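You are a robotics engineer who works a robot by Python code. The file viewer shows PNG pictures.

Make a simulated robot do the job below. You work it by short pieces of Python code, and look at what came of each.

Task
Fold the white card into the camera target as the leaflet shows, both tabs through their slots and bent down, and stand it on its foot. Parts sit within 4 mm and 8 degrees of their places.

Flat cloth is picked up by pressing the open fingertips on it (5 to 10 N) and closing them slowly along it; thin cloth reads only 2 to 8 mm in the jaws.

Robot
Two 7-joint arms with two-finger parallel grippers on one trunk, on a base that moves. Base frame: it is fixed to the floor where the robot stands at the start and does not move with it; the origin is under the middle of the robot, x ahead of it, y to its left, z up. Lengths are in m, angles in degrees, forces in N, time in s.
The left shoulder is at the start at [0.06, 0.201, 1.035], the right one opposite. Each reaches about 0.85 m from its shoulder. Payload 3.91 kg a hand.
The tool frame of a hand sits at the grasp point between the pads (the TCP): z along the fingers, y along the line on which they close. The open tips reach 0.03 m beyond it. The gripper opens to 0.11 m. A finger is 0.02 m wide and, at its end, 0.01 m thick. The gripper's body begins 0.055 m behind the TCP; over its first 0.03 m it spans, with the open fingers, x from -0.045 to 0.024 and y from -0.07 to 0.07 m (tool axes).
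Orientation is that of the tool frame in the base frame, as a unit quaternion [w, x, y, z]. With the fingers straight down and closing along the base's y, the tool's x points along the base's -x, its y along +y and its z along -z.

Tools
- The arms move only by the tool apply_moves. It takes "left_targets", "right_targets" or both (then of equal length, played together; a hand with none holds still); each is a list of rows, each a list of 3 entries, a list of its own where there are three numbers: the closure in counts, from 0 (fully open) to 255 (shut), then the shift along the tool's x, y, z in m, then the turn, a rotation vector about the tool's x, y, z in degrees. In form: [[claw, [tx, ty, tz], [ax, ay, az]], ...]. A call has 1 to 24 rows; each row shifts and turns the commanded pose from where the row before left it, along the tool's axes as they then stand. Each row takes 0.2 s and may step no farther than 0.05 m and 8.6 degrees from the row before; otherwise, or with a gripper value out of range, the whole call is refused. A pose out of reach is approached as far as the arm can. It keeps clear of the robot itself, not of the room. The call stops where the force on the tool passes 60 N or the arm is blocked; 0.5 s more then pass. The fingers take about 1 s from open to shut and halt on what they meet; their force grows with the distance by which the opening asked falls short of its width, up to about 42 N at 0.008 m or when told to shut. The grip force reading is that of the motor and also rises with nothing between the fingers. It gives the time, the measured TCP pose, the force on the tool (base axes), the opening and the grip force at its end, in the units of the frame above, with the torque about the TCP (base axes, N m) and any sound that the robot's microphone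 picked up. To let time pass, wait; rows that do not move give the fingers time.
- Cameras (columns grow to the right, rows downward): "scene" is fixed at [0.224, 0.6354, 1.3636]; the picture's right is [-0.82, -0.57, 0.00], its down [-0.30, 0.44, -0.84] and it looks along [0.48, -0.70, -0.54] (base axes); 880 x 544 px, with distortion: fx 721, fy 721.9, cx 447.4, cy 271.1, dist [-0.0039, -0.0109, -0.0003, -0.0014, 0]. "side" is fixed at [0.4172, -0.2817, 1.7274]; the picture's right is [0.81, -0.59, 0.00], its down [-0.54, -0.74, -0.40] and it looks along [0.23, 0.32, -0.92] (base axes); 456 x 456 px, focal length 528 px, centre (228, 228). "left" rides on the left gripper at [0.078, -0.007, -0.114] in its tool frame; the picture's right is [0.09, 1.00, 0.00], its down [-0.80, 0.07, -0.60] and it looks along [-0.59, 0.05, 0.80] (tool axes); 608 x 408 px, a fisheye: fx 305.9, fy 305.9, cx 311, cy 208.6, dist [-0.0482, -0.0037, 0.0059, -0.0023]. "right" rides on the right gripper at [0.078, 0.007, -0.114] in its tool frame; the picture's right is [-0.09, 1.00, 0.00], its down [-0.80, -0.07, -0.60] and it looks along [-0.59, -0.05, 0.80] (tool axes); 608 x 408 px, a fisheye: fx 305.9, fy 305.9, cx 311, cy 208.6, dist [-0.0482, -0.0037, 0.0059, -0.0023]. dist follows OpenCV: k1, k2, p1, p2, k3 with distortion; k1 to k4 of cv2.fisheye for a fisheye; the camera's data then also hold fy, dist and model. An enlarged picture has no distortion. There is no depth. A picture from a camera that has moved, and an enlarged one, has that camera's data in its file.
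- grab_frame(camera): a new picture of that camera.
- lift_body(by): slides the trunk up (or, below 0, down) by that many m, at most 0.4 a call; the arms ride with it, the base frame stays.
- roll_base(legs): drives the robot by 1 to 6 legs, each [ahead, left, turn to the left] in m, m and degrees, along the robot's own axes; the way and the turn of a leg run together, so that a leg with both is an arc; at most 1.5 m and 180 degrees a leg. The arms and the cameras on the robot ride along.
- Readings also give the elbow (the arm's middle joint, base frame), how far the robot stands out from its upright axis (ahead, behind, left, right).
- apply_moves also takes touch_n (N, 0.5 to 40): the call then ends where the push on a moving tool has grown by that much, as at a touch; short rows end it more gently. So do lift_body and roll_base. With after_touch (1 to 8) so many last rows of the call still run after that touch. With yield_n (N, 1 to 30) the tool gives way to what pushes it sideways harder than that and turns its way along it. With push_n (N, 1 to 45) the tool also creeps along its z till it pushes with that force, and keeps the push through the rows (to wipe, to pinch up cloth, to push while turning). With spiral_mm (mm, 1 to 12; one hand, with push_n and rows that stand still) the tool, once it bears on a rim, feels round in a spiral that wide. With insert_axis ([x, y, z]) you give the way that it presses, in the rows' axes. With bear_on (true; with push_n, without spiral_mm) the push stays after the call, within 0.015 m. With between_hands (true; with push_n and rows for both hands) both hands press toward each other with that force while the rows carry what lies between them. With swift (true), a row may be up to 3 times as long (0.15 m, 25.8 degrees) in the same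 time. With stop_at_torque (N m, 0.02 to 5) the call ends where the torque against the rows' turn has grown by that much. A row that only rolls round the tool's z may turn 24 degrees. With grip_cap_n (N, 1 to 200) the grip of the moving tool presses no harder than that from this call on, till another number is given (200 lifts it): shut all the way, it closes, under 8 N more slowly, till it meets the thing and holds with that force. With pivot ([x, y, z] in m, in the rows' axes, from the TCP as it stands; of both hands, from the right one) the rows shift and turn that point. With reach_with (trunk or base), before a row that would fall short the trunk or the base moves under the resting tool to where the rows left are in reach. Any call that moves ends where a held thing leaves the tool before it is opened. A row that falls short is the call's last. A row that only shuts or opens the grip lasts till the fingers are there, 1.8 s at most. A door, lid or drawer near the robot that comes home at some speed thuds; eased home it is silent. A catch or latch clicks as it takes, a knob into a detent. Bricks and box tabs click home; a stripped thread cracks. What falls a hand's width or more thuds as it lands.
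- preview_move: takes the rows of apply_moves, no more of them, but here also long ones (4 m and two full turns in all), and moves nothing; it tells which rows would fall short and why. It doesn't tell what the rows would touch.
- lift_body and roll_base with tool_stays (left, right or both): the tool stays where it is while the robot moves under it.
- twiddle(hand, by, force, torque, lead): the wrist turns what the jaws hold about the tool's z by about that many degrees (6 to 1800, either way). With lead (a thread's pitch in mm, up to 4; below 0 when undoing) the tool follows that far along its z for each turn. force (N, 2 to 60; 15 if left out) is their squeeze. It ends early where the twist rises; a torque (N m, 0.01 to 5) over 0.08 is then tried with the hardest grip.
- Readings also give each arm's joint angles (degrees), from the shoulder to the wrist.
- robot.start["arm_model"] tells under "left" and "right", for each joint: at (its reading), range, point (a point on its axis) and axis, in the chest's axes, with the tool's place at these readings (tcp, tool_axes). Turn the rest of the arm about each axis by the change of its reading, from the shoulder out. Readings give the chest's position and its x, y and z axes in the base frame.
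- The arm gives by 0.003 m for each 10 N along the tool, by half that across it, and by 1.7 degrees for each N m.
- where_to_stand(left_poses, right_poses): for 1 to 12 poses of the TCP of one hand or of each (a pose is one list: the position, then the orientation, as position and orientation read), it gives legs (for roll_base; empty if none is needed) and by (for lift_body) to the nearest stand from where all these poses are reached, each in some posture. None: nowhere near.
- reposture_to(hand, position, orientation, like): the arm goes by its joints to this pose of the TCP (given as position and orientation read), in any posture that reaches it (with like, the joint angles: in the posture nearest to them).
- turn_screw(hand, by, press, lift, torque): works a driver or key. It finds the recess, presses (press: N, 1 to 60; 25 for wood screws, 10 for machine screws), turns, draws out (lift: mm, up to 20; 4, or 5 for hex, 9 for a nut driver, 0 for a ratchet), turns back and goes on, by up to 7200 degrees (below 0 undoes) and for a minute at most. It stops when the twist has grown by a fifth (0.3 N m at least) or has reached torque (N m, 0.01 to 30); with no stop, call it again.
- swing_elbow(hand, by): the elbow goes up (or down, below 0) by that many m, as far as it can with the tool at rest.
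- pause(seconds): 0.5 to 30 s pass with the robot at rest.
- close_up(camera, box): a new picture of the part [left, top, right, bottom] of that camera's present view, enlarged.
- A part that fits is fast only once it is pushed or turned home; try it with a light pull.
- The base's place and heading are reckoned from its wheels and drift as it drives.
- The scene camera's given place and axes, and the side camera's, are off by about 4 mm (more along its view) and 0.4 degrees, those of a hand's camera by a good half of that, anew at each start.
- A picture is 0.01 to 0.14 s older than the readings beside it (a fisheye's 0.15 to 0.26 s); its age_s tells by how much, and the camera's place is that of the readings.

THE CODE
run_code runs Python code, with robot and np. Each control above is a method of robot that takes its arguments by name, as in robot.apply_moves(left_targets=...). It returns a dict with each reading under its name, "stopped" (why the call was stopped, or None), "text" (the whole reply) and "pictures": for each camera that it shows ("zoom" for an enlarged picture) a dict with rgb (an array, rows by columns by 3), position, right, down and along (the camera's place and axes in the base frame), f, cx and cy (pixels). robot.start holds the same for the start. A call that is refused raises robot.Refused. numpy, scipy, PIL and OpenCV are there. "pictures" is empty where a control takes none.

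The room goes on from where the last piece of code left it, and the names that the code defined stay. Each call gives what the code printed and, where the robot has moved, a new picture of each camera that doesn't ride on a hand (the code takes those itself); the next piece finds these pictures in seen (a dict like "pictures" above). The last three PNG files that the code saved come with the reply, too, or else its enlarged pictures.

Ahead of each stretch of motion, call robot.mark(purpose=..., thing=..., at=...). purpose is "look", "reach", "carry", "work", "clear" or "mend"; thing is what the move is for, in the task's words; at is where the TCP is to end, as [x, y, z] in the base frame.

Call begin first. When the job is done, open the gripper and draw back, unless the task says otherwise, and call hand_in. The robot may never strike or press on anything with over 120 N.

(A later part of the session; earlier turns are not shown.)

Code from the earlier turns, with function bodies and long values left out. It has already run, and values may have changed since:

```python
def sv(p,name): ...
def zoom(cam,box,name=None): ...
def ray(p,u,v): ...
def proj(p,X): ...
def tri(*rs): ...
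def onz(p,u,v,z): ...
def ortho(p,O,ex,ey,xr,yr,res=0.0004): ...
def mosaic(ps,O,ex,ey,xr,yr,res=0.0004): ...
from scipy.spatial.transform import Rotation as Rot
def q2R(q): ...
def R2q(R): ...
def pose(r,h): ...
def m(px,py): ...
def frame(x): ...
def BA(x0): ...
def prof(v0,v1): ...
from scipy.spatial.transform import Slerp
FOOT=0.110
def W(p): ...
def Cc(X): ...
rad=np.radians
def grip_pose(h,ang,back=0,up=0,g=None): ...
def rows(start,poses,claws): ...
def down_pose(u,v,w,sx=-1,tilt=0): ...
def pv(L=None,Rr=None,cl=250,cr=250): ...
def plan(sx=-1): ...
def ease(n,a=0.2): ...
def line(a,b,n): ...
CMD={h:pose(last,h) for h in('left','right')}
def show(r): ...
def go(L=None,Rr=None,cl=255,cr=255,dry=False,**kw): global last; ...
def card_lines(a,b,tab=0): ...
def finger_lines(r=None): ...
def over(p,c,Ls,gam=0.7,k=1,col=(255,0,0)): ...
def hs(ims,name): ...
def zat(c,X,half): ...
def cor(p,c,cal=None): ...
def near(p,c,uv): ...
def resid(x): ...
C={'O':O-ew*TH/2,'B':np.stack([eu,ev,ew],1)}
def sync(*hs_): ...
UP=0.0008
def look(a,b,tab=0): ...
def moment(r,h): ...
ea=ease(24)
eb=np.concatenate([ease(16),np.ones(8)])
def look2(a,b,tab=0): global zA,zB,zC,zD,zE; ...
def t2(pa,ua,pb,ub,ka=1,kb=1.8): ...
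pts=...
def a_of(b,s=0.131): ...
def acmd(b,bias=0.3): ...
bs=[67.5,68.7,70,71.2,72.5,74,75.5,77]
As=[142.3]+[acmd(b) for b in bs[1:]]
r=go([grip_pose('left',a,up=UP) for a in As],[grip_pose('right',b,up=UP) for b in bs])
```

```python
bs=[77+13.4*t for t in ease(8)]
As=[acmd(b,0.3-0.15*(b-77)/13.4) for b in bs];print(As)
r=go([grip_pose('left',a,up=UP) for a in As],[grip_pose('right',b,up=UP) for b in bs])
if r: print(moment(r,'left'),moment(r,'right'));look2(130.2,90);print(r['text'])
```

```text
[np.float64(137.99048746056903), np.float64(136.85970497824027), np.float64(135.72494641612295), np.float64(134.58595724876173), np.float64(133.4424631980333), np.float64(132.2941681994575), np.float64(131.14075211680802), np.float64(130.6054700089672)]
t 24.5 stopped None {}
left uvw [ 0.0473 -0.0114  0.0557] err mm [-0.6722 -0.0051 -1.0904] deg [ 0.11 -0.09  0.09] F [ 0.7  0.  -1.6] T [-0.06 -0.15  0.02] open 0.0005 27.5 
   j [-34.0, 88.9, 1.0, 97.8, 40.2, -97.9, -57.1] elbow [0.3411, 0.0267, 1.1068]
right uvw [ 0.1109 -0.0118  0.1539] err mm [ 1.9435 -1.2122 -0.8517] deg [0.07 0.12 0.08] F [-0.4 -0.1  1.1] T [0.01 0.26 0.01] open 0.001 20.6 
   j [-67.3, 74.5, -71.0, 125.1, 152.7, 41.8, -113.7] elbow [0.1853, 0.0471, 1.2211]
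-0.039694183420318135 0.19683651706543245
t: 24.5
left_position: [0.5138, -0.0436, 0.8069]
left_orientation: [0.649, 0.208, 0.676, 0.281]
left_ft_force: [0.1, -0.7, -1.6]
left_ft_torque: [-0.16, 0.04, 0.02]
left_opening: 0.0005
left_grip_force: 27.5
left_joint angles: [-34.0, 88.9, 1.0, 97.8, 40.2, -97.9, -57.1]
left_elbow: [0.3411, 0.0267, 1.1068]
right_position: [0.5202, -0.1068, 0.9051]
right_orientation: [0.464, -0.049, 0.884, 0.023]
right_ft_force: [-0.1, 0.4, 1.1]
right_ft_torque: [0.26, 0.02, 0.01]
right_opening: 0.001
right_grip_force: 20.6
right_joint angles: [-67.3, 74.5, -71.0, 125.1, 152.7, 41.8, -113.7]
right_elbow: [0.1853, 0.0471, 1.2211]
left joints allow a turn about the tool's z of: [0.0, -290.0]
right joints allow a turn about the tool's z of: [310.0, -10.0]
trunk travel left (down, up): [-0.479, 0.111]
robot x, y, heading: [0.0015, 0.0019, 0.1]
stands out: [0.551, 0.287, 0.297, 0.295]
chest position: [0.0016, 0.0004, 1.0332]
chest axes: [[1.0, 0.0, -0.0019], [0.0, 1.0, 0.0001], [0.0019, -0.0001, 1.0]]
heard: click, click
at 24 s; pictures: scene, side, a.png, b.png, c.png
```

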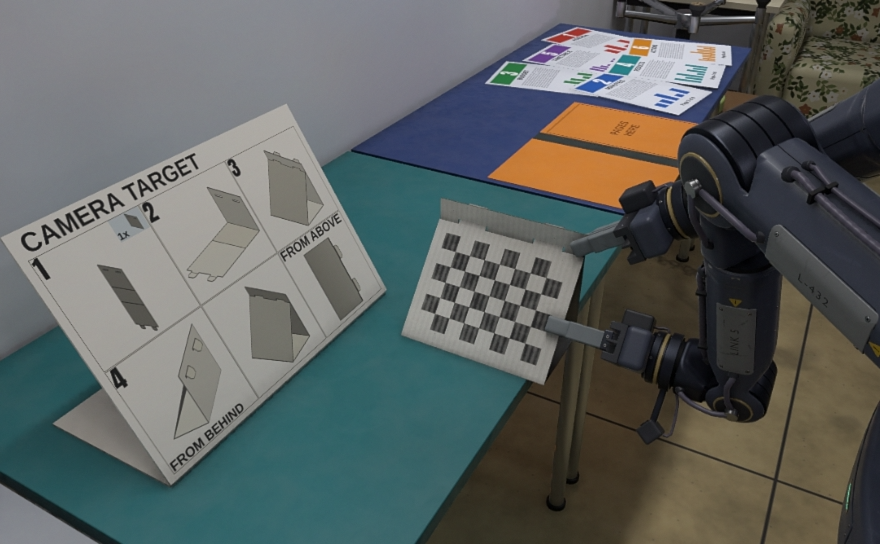

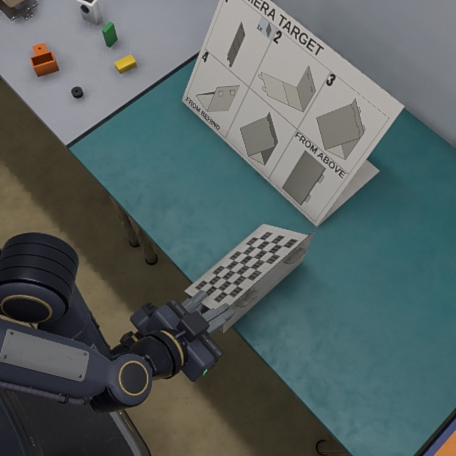

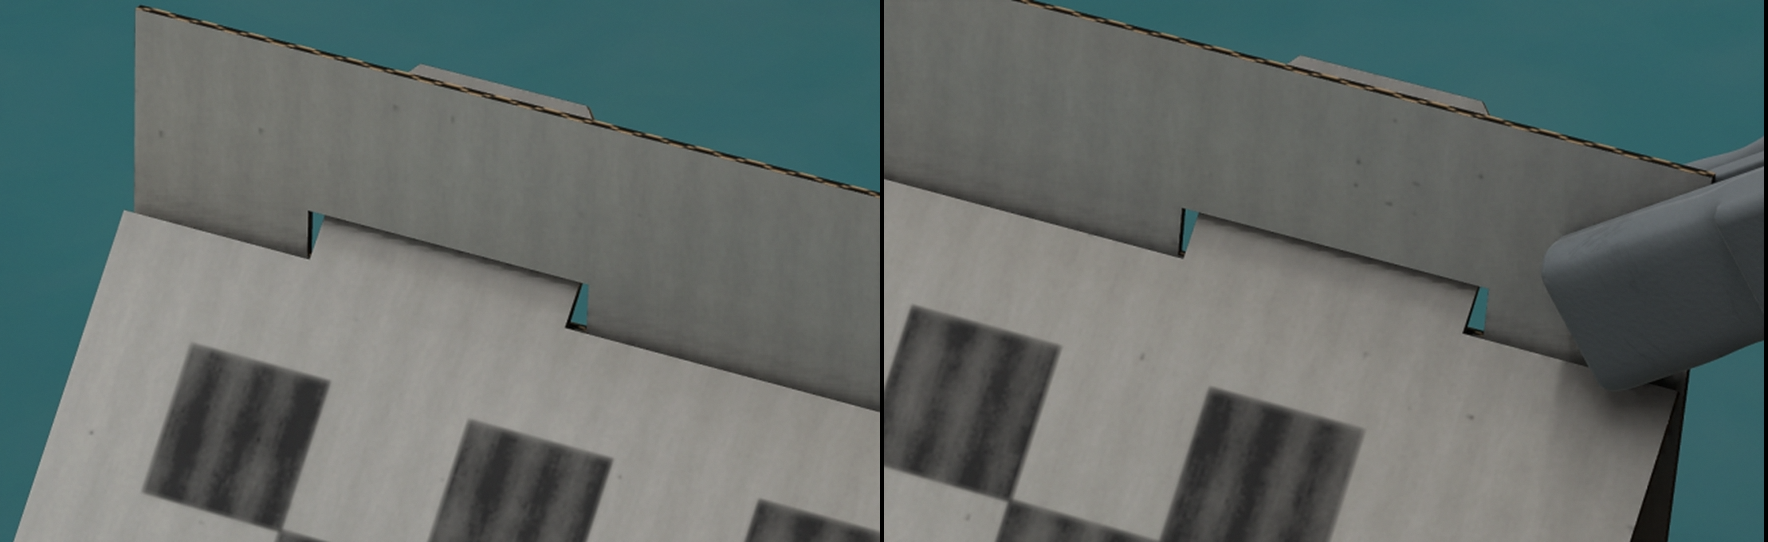

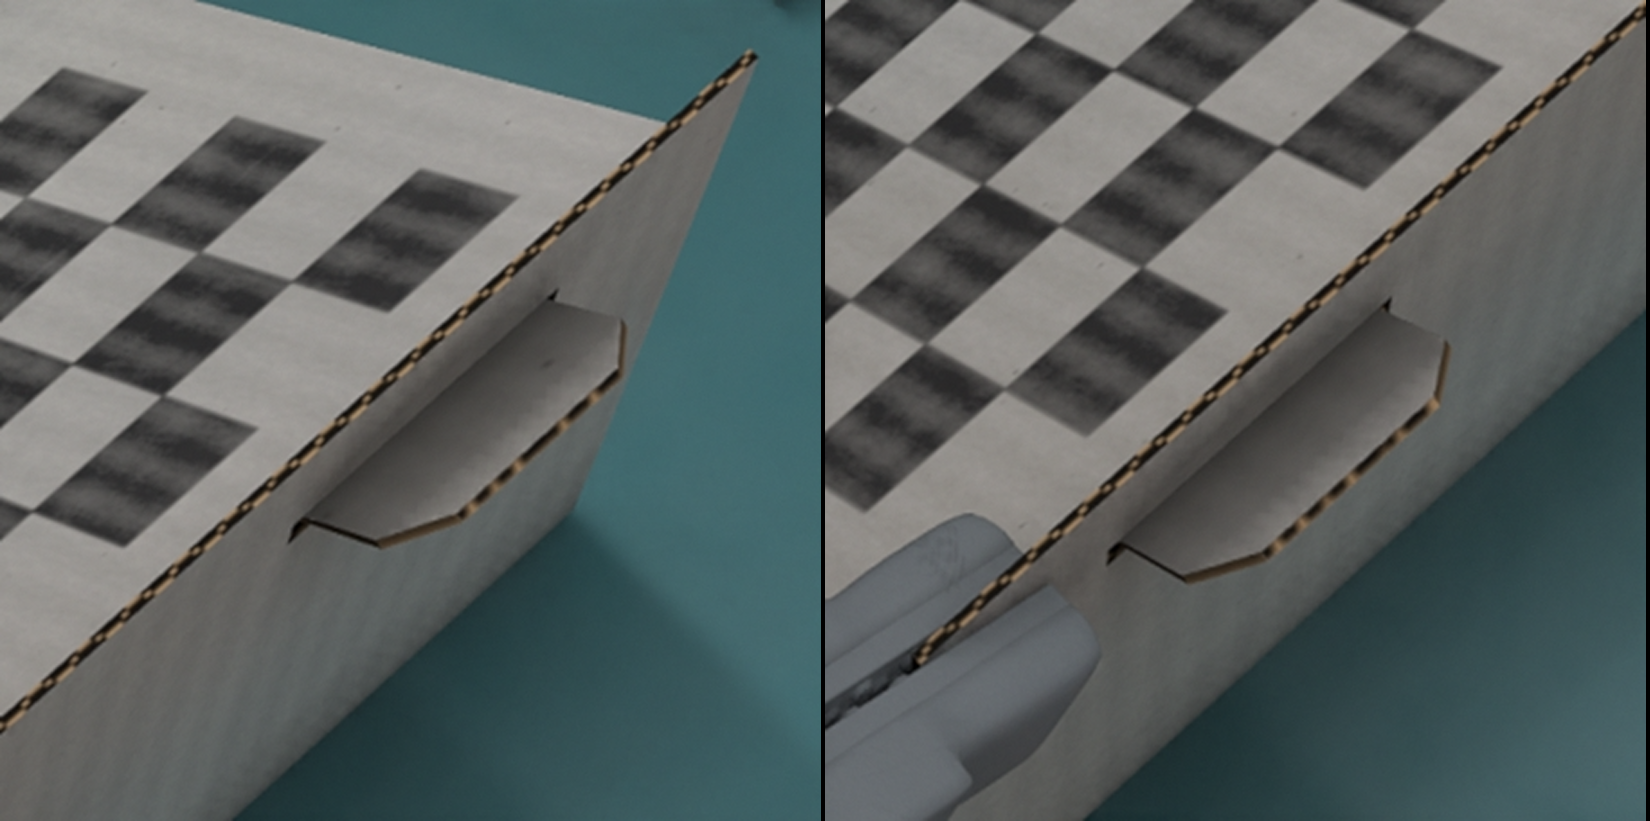

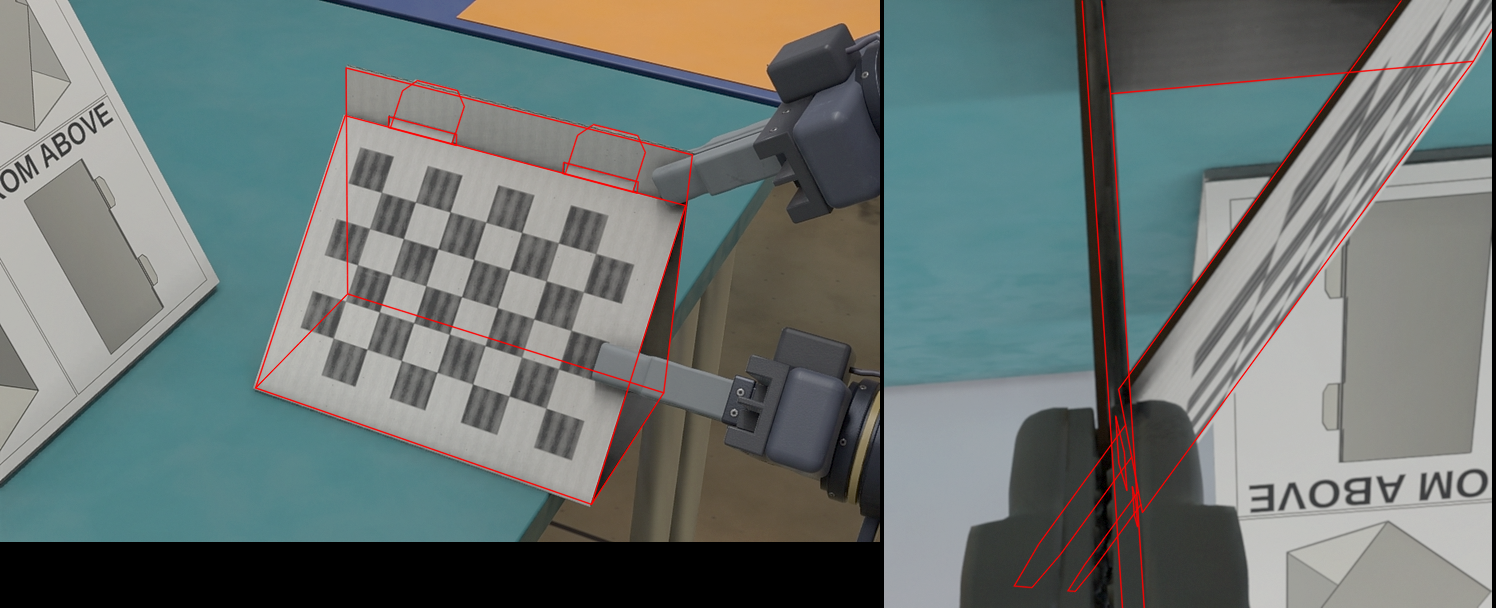

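```python
pts={'tipF far':(zA,(421,65),zC,(618,367)),'tipF near':(zA,(588,106),zC,(458,513)),'tipN far':(zB,(417,56),zD,(607,398)),'tipN near':(zB,(599,101),zD,(438,552)),'back top far':(zA,(137,7),zC,(754,52))}
for k,v in pts.items():
    X,e=t2(*v);print(k,np.round(X,1),round(e,1),'face r,ang',round(np.hypot(X[0],X[2]),1),round(180-np.degrees(np.arctan2(X[2],X[0])),2))
HG=np.array([0.1125,0.1335]);VM=0.1043
def corner_pose(Pc,t,sx=1,v=None): return down_pose(Pc[0]+.01*np.cos(rad(t)),VM if v is None else v,Pc[1]-.01*np.sin(rad(t)),sx,t)
def press_pose(al,sx=1,t=None):
    t=5+30*(50-al)/125 if t is None else t
    d=np.array([np.cos(rad(al)),np.sin(rad(al))]);n=np.array([-d[1],d[0]])
    Pc=HG+.00075*n+(.024*d-.008*np.array([np.cos(rad(t)),-np.sin(rad(t))]) if al>-t else .016*d)
    return corner_pose(Pc,t,sx)
from scipy.interpolate import PchipInterpolator
def way(sx,n=20):
    a=CMD['right'];e=corner_pose((0.1195,0.163),5,sx)
    tip=lambda q:Cc(q[0]+q[1][:,2]*.03)
    P_=PchipInterpolator([0,.2,.45,.8,1],[tip(a),tip(a)+[0,-.014,.032],[.114,.03,.205],[.127,.097,.188],tip(e)])
    sl=Slerp([0,1],Rot.from_matrix([a[1],e[1]]));k=PchipInterpolator([0,.12,.25,.85,1],[0,0,.1,.96,1])
    out=[]
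    for t in np.linspace(0,1,n+1)[1:]:
        R=sl(float(np.clip(k(t),0,1))).as_matrix();out.append((W(P_(t))-.03*R[:,2],R))
    return out
for sx in(1,-1):
    print(sx);pv(None,way(sx,17)+[press_pose(a,sx) for a in(50,25,0,-25,-50,-75,-88)],cr=list(np.linspace(220,25,17))+[25]*7)
```

```text
tipF far [125.9 172.6 153.8] 0.1 face r,ang 198.8 129.3
tipF near [126.1 146.5 153.8] 0.1 face r,ang 198.9 129.33
tipN far [125.9  62.2 153.5] 0.0 face r,ang 198.5 129.35
tipN near [126.   36.3 153.5] 0.2 face r,ang 198.6 129.39
back top far [110.5 209.6 160.7] 0.1 face r,ang 195.0 124.51
1
every row is in reach
-1
every row is in reach
at 24 s; pictures: scene, side
```

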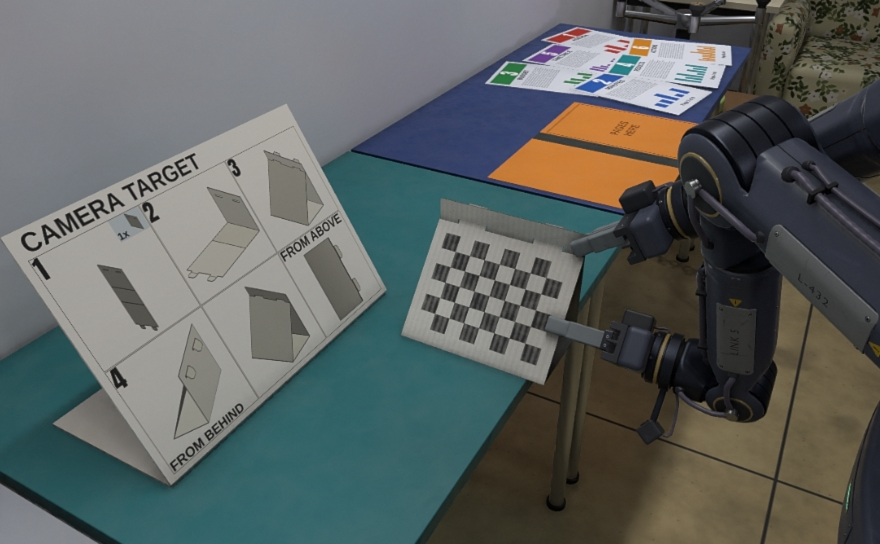

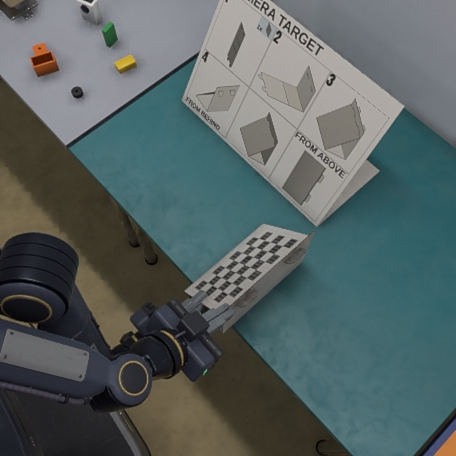

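```python
robot.mark(purpose='clear',thing='white card: let go of the BACK',at=[float(t) for t in CMD['right'][0]])
r=go(None,[CMD['right']],cr=218)
print(r.get('heard'));look2(130.2,90)
```

```text
t 25.2 stopped None {}
left uvw [ 0.0467 -0.0122  0.0566] err mm [-1.3646 -0.836  -0.1904] deg [ 0.02  0.27 -0.21] F [-0.6 -0.6  0.8] T [-0.01  0.   -0.01] open 0.0005 27.9 
   j [-34.1, 88.8, 0.9, 97.8, 40.2, -97.9, -57.3] elbow [0.3407, 0.0266, 1.1068]
right uvw [ 0.1109 -0.0124  0.1528] err mm [ 1.979  -1.8194 -1.9517] deg [-0.08  0.23  0.13] F [-0.6  0.4 -1. ] T [-0.03  0.03 -0.04] open 0.016 0.0 
   j [-67.3, 74.6, -70.9, 125.2, 152.8, 41.9, -113.7] elbow [0.1853, 0.0471, 1.2211]
None
at 25 s; pictures: scene, side, a.png, b.png, c.png
```

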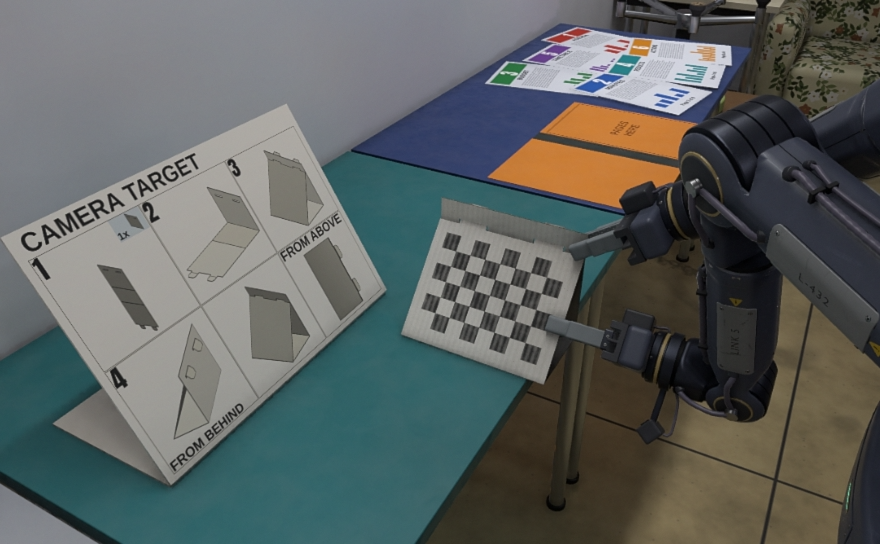

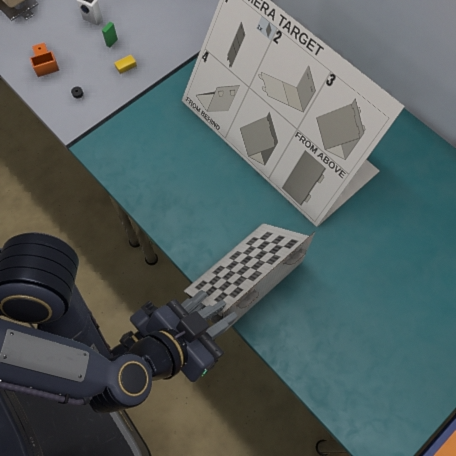

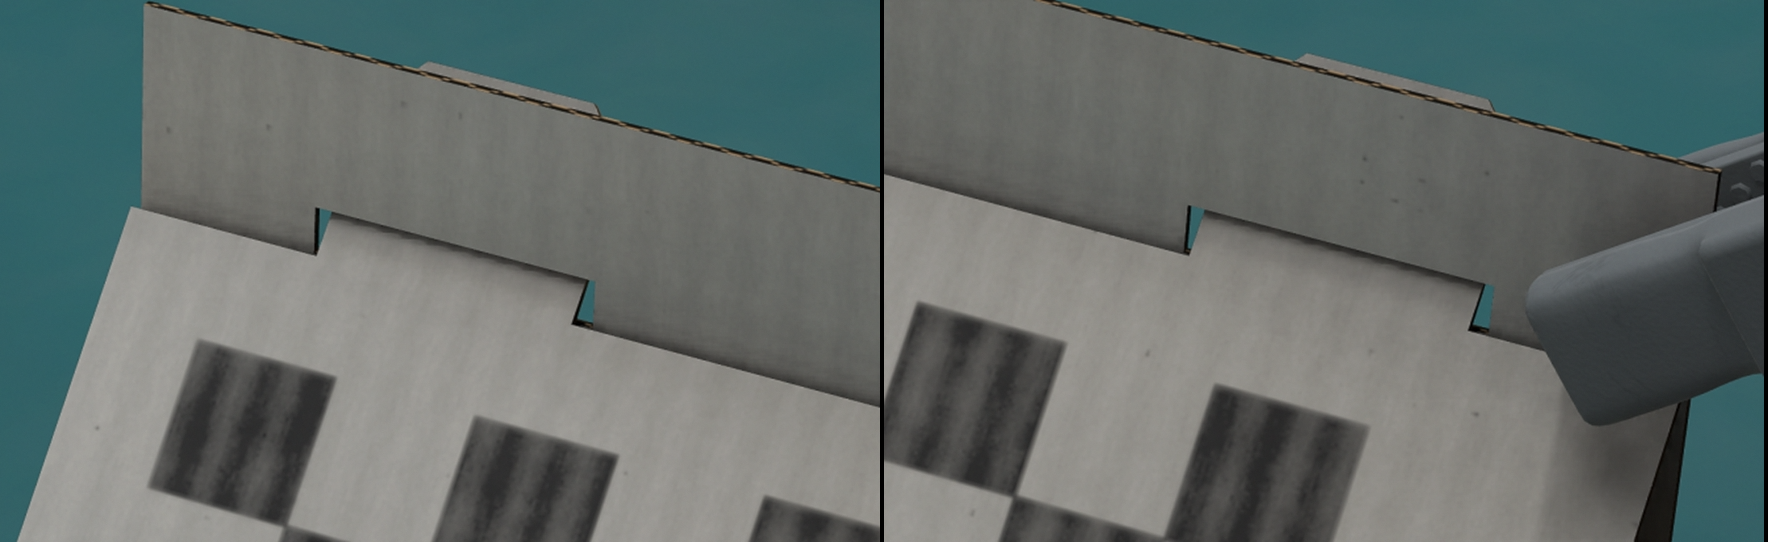

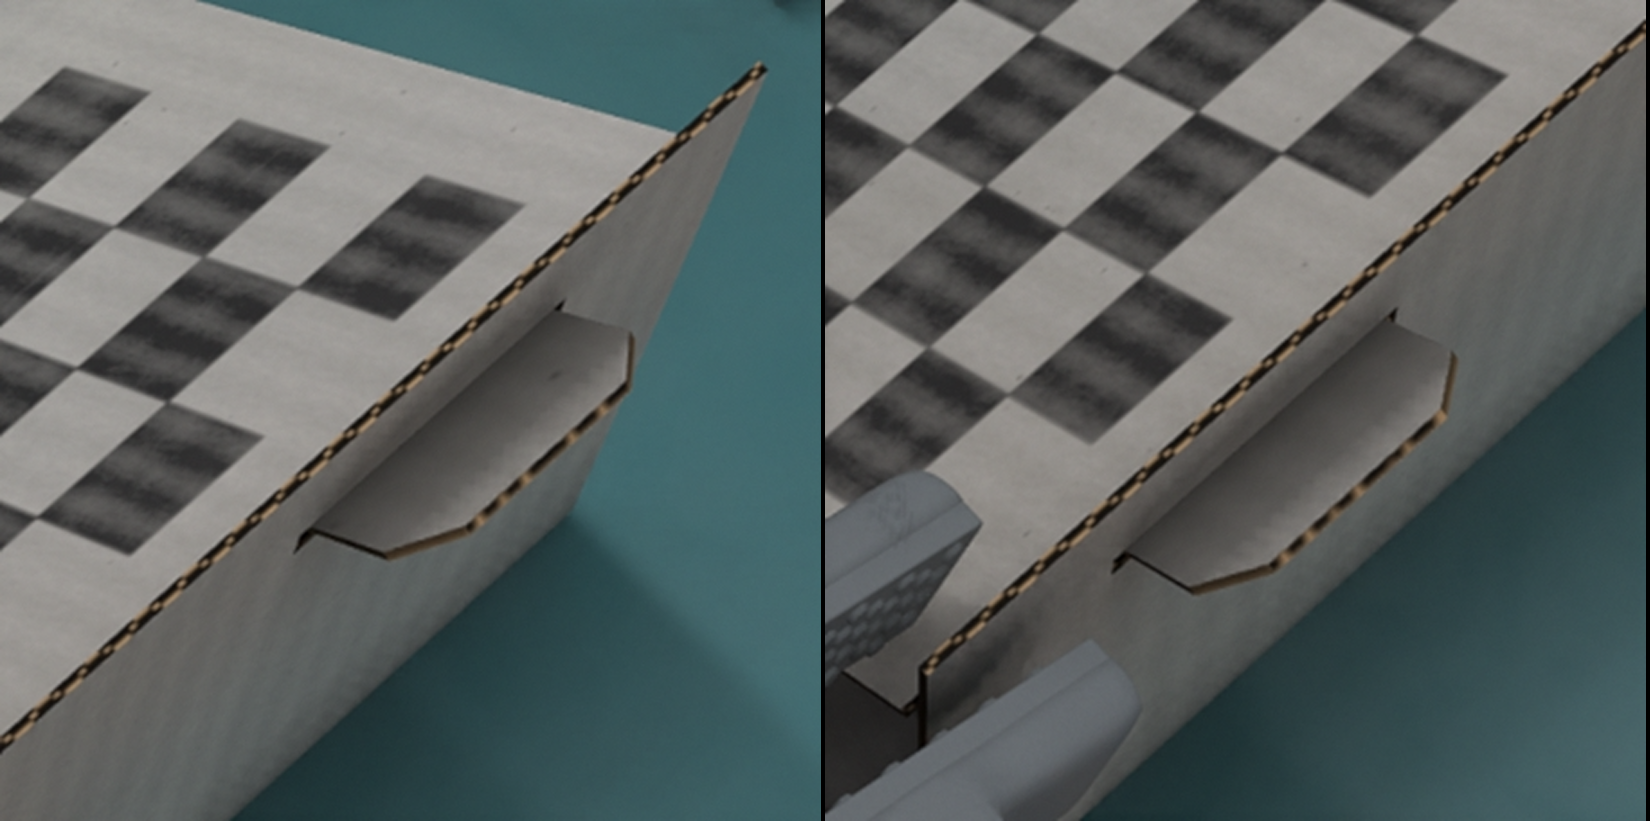

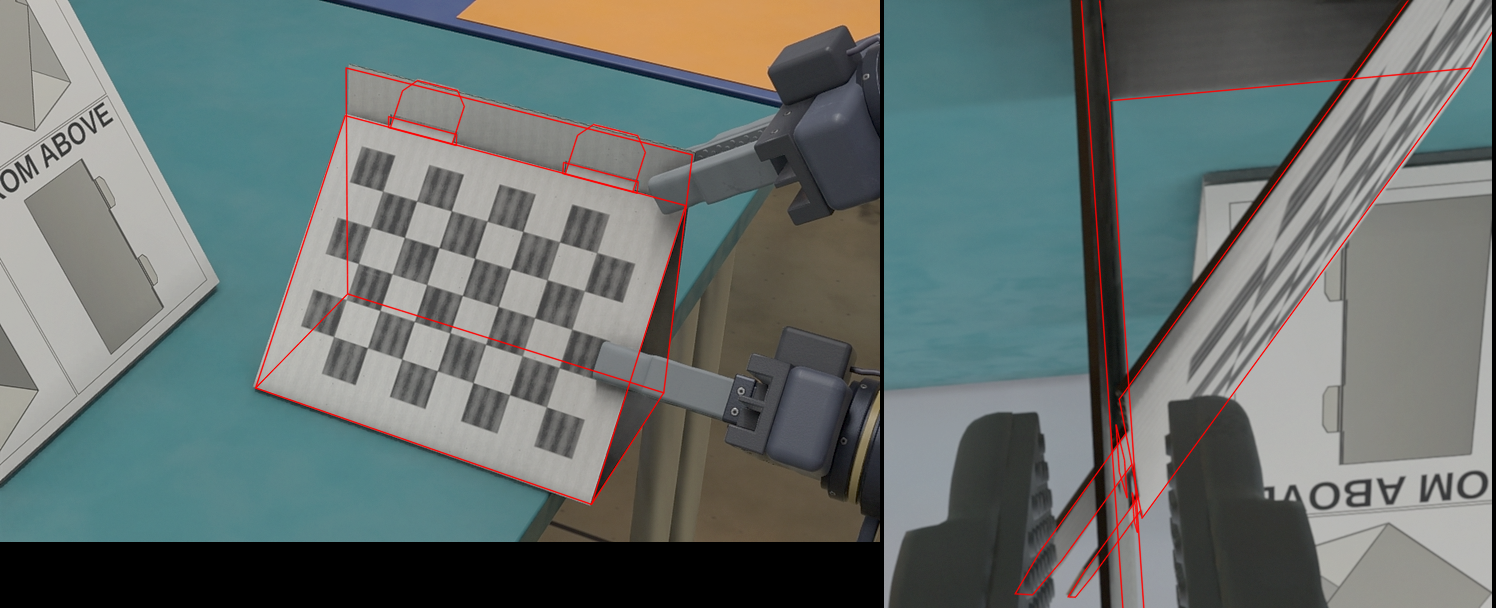

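```python
pts={'tipF far':(zA,(428,62.5),zC,(625,378)),'tipF near':(zA,(595,103),zC,(467,525)),'tipN far':(zB,(423,53.5),zD,(614,409)),'tipN near':(zB,(605,99),zD,(445,563))}
for k,v in pts.items(): print(k,t2(*v))
from scipy.interpolate import CubicSpline
CMD['right']=(CMD['right'][0]+C['B']@np.array([.0012,-.001,-.001]),CMD['right'][1])
tip=lambda q:Cc(q[0]+q[1][:,2]*.03)
a=CMD['right'];e=corner_pose((0.1195,0.163),5,1)
def bez(P_,t):
    P_=np.array(P_,float)
    while len(P_)>1: P_=P_[:-1]*(1-t)+P_[1:]*t
    return P_[0]
n=20;ts=ease(n)
sl=Slerp([0,1],Rot.from_matrix([a[1],e[1]]));ks=np.concatenate([np.zeros(3),ease(16,.15),[1]])
path=[]
for t,k in zip(ts,ks):
    R=sl(min(k,1)).as_matrix();path.append((W(bez([tip(a),tip(a)+[0,-.025,.11],[.135,.105,.235],tip(e)],t))-.03*R[:,2],R))
cl=np.concatenate([[218]*6,np.linspace(218,25,11),[25]*3])
for q,c in zip(path,cl):
    o=.11*(1-c/255)/2
    cs=np.array([Cc(q[0]+q[1]@np.array([x,s*y,.03])) for x in(-.01,.01) for s in(-1,1) for y in(o,o+.01)])
    print(np.round(tip(q)*1000),int(c),'lowest',round(cs[:,2].min()*1000))
print(max(np.linalg.norm(x[2]) for x in rows(a,path,cl)))
robot.mark(purpose='reach',thing='both tabs of the white card',at=[float(t) for t in e[0]])
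r=go(None,path,cr=cl)
def look3():
    global zA,zB,zC,zD,zE,zR
    Ls=finger_lines()
    X=lambda v:W([.118,v,.135])
    zA=zat('scene',X(.16),28);zB=zat('scene',X(.05),28)
    hs([over(zA,'scene',Ls,gam=1),over(zB,'scene',Ls,gam=1)],'a.png')
    zC=zat('side',X(.16),28);zD=zat('side',X(.05),28)
    hs([over(zC,'side',[],k=1.8,gam=.8),over(zD,'side',[],k=1.8,gam=.8)],'b.png')
    zR=[zat('right',X(.16),65),zat('right',X(.05),65)]
    hs([over(z,'right',[],k=1.4) for z in zR],'c.png')
if r: look3()
```

```text
tipF far (array([127.3593, 172.2391, 153.6288]), 0.1)
tipF near (array([127.7302, 146.2296, 153.597 ]), 0.1)
tipN far (array([127.2715,  61.8875, 153.3114]), 0.0)
tipN near (array([127.4156,  36.0002, 153.2354]), 0.2)
[110.  12. 142.] 218 lowest 134
[110.  11. 151.] 218 lowest 143
[111.  10. 164.] 218 lowest 156
[112.  11. 178.] 218 lowest 170
[113.  14. 190.] 218 lowest 181
[114.  18. 200.] 218 lowest 191
[116.  25. 207.] 218 lowest 198
[118.  32. 213.] 198 lowest 203
[120.  41. 216.] 179 lowest 206
[122.  50. 218.] 160 lowest 207
[124.  59. 218.] 140 lowest 206
[126.  68. 216.] 121 lowest 204
[127.  77. 212.] 102 lowest 201
[128.  85. 206.] 82 lowest 196
[129.  92. 199.] 63 lowest 190
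[130.  98. 191.] 44 lowest 184
[130. 102. 181.] 25 lowest 176
[130. 104. 172.] 25 lowest 170
[130. 104. 166.] 25 lowest 165
[129. 104. 162.] 25 lowest 161
7.026847282251675
t 30.4 stopped None {}
left uvw [ 0.0468 -0.0122  0.0564] err mm [-1.2652 -0.8467 -0.3904] deg [ 0.07  0.27 -0.06] F [ 0.3 -0.3  0.4] T [-0.06 -0.   -0.02] open 0.0005 27.5 
   j [-34.1, 88.9, 0.9, 97.8, 40.3, -98.0, -57.2] elbow [0.3416, 0.0271, 1.1071]
right uvw [0.1307 0.1037 0.1923] err mm [-1.3924 -0.6308  0.3087] deg [ 0.11  0.35 -0.2 ] F [-0.1  0.2  0.7] T [-0.03 -0.02  0.02] open 0.099 0.1 
   j [-32.1, 71.8, -67.5, 49.3, 47.1, 83.1, -107.1] elbow [0.3319, -0.0761, 1.1942]
at 30 s; pictures: scene, side, a.png, b.png, c.png
```

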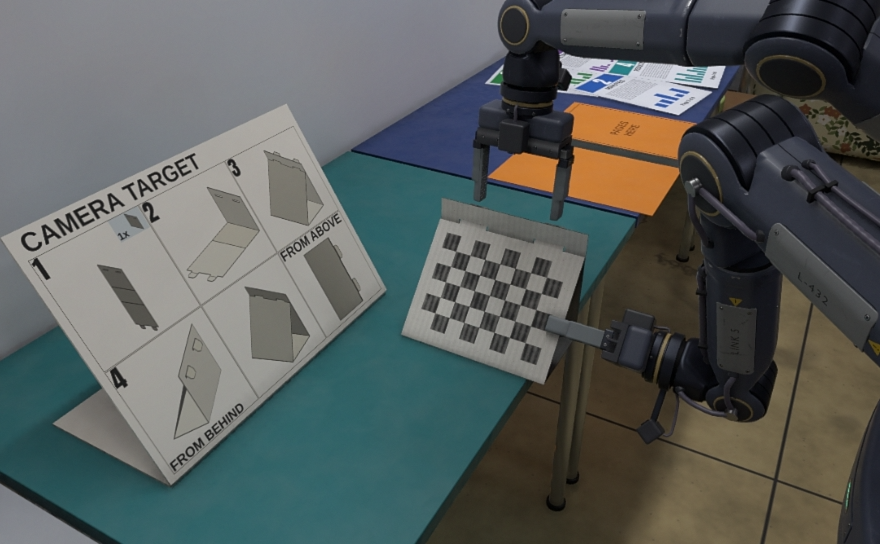

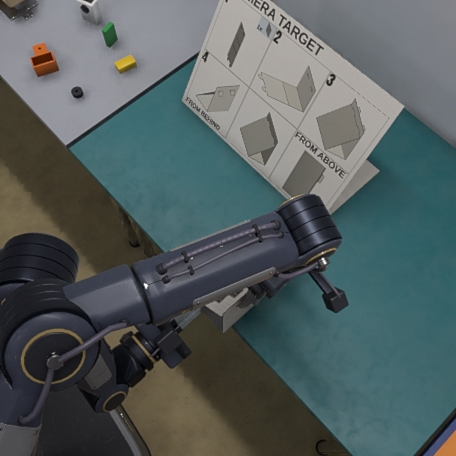

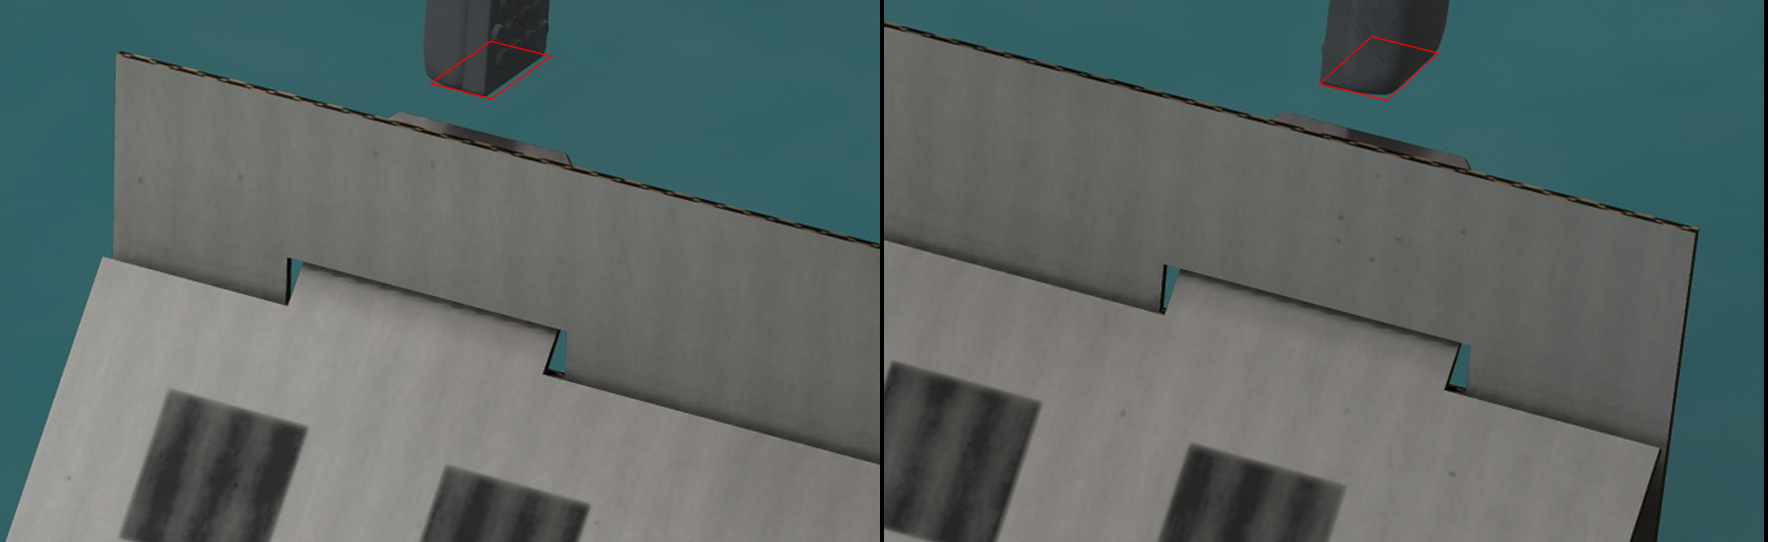

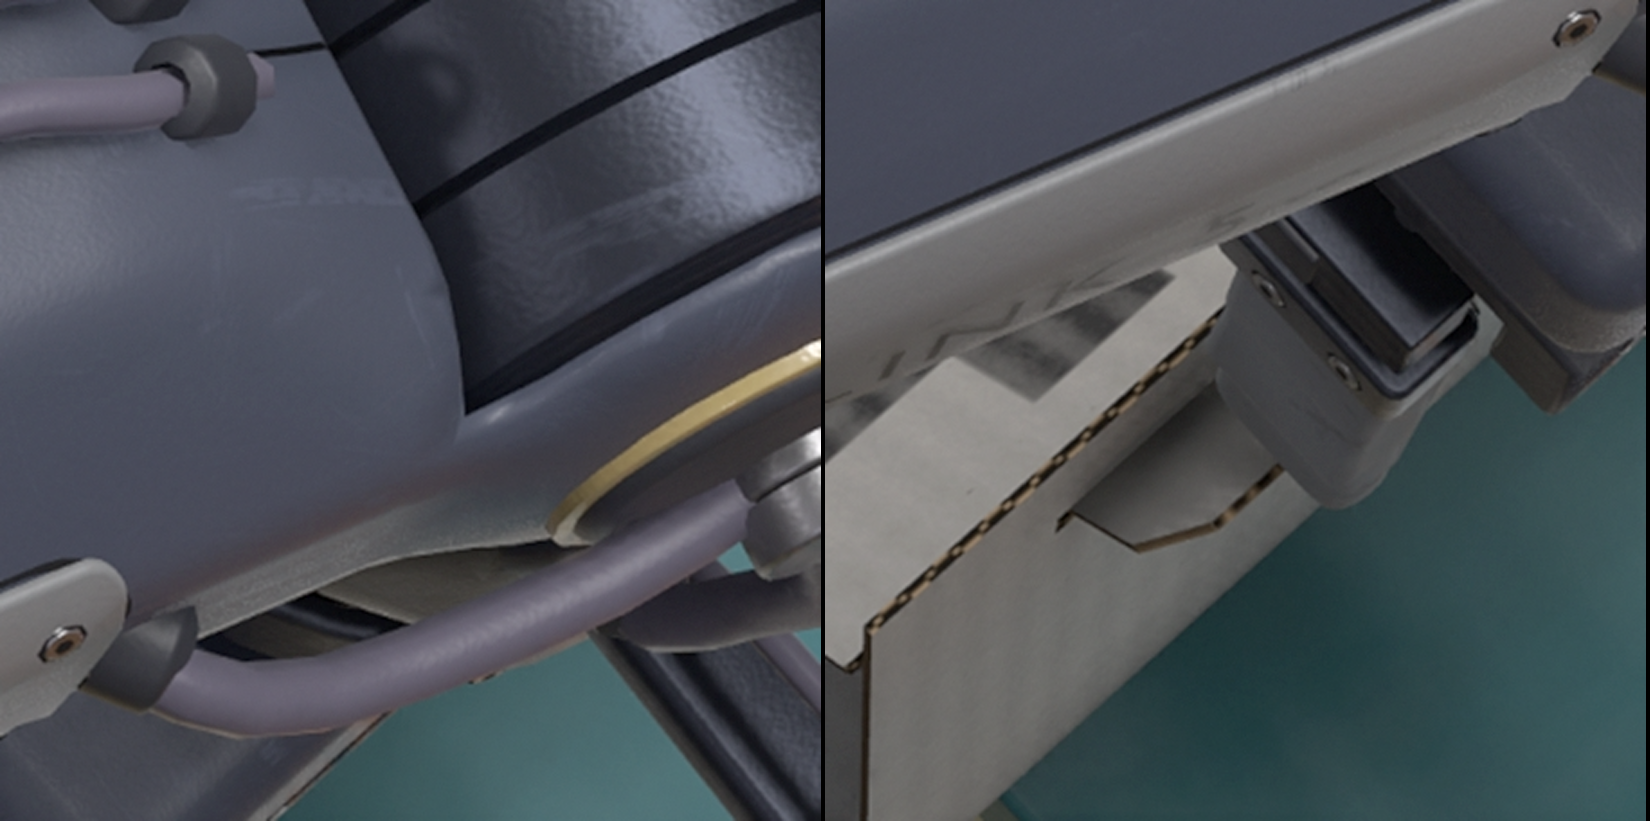

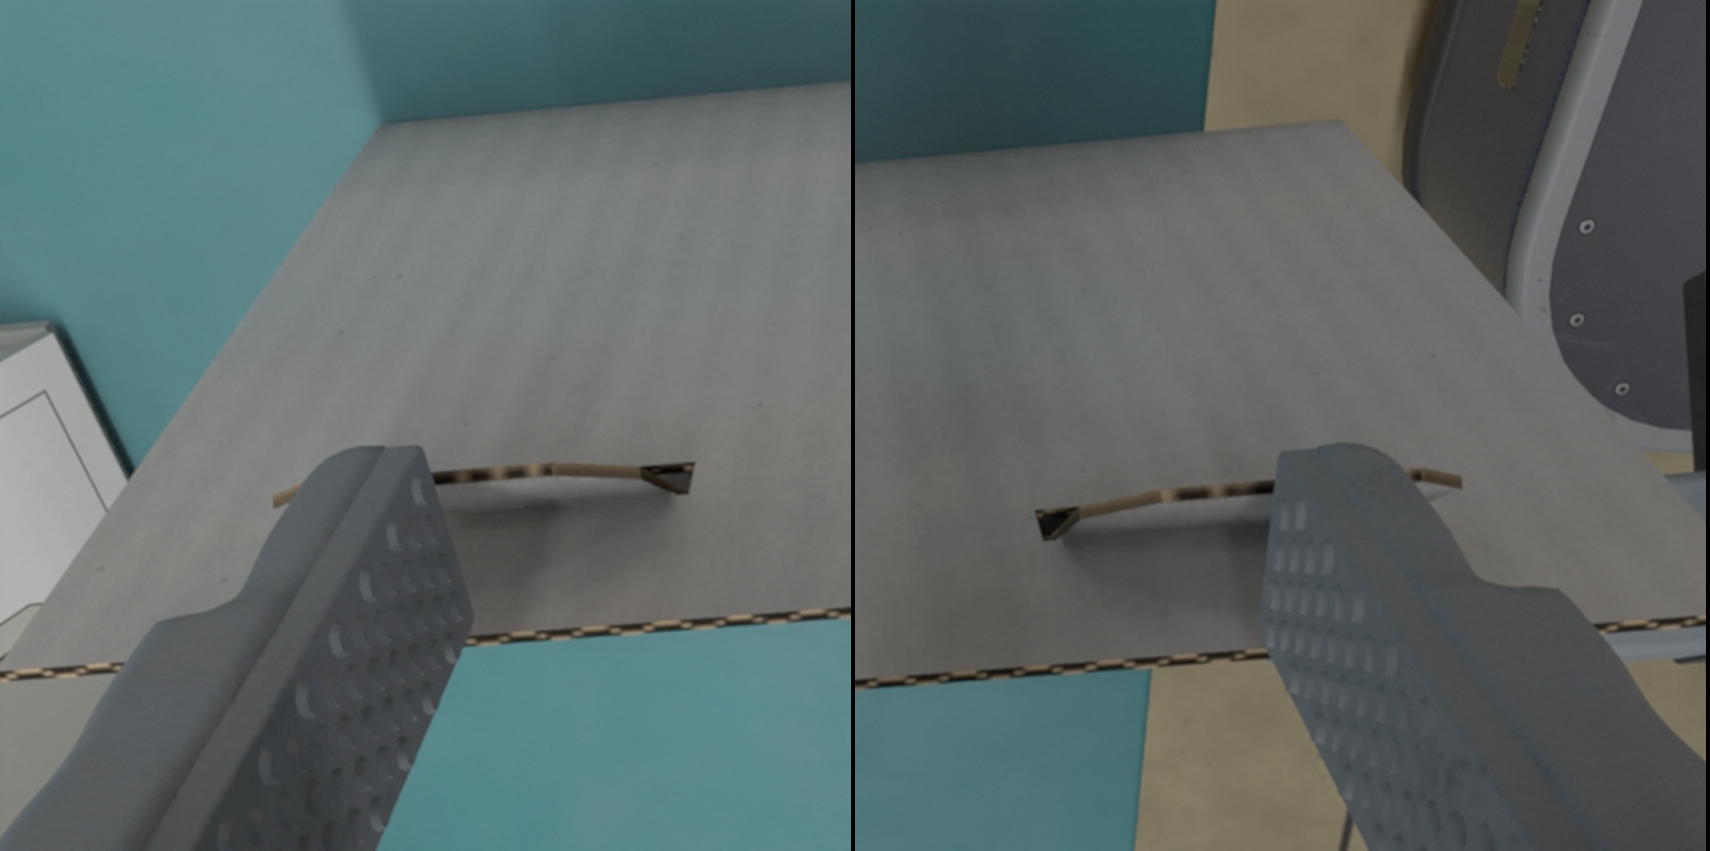

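```python
HG=np.array([0.1128,0.1340])
CMD['right']=(CMD['right'][0]+C['B']@np.array([-.0009,0,.0003]),CMD['right'][1])
als=[50-125*t for t in ease(14)]
p0=press_pose(50);path=[((CMD['right'][0]+p0[0])/2,p0[1]),p0]+[press_pose(a) for a in als]
robot.mark(purpose='work',thing='both tabs: bend them down',at=[float(t) for t in path[-1][0]])
r=go(None,path,cr=25,touch_n=18)
if r: print(r.get('heard'));look3()
```

```text
t 34.0 stopped None {}
left uvw [ 0.0469 -0.0123  0.0563] err mm [-1.1658 -0.8573 -0.4904] deg [0.03 0.27 0.3 ] F [-1.6  0.3 -0.4] T [-0.01 -0.03  0.15] open 0.0005 27.5 
   j [-34.1, 89.0, 1.1, 97.7, 40.5, -98.0, -57.3] elbow [0.3385, 0.0252, 1.1078]
right uvw [0.1444 0.1034 0.1373] err mm [ 1.3697 -0.8976 -0.2551] deg [0.16 0.01 0.04] F [ 1.6 -1.3  0.4] T [-0.04  0.01  0.02] open 0.099 0.1 
   j [-15.5, 71.1, -52.1, 49.8, 62.6, 85.5, -120.5] elbow [0.3689, -0.1599, 1.1664]
None
at 34 s; pictures: scene, side, a.png, b.png, c.png
```

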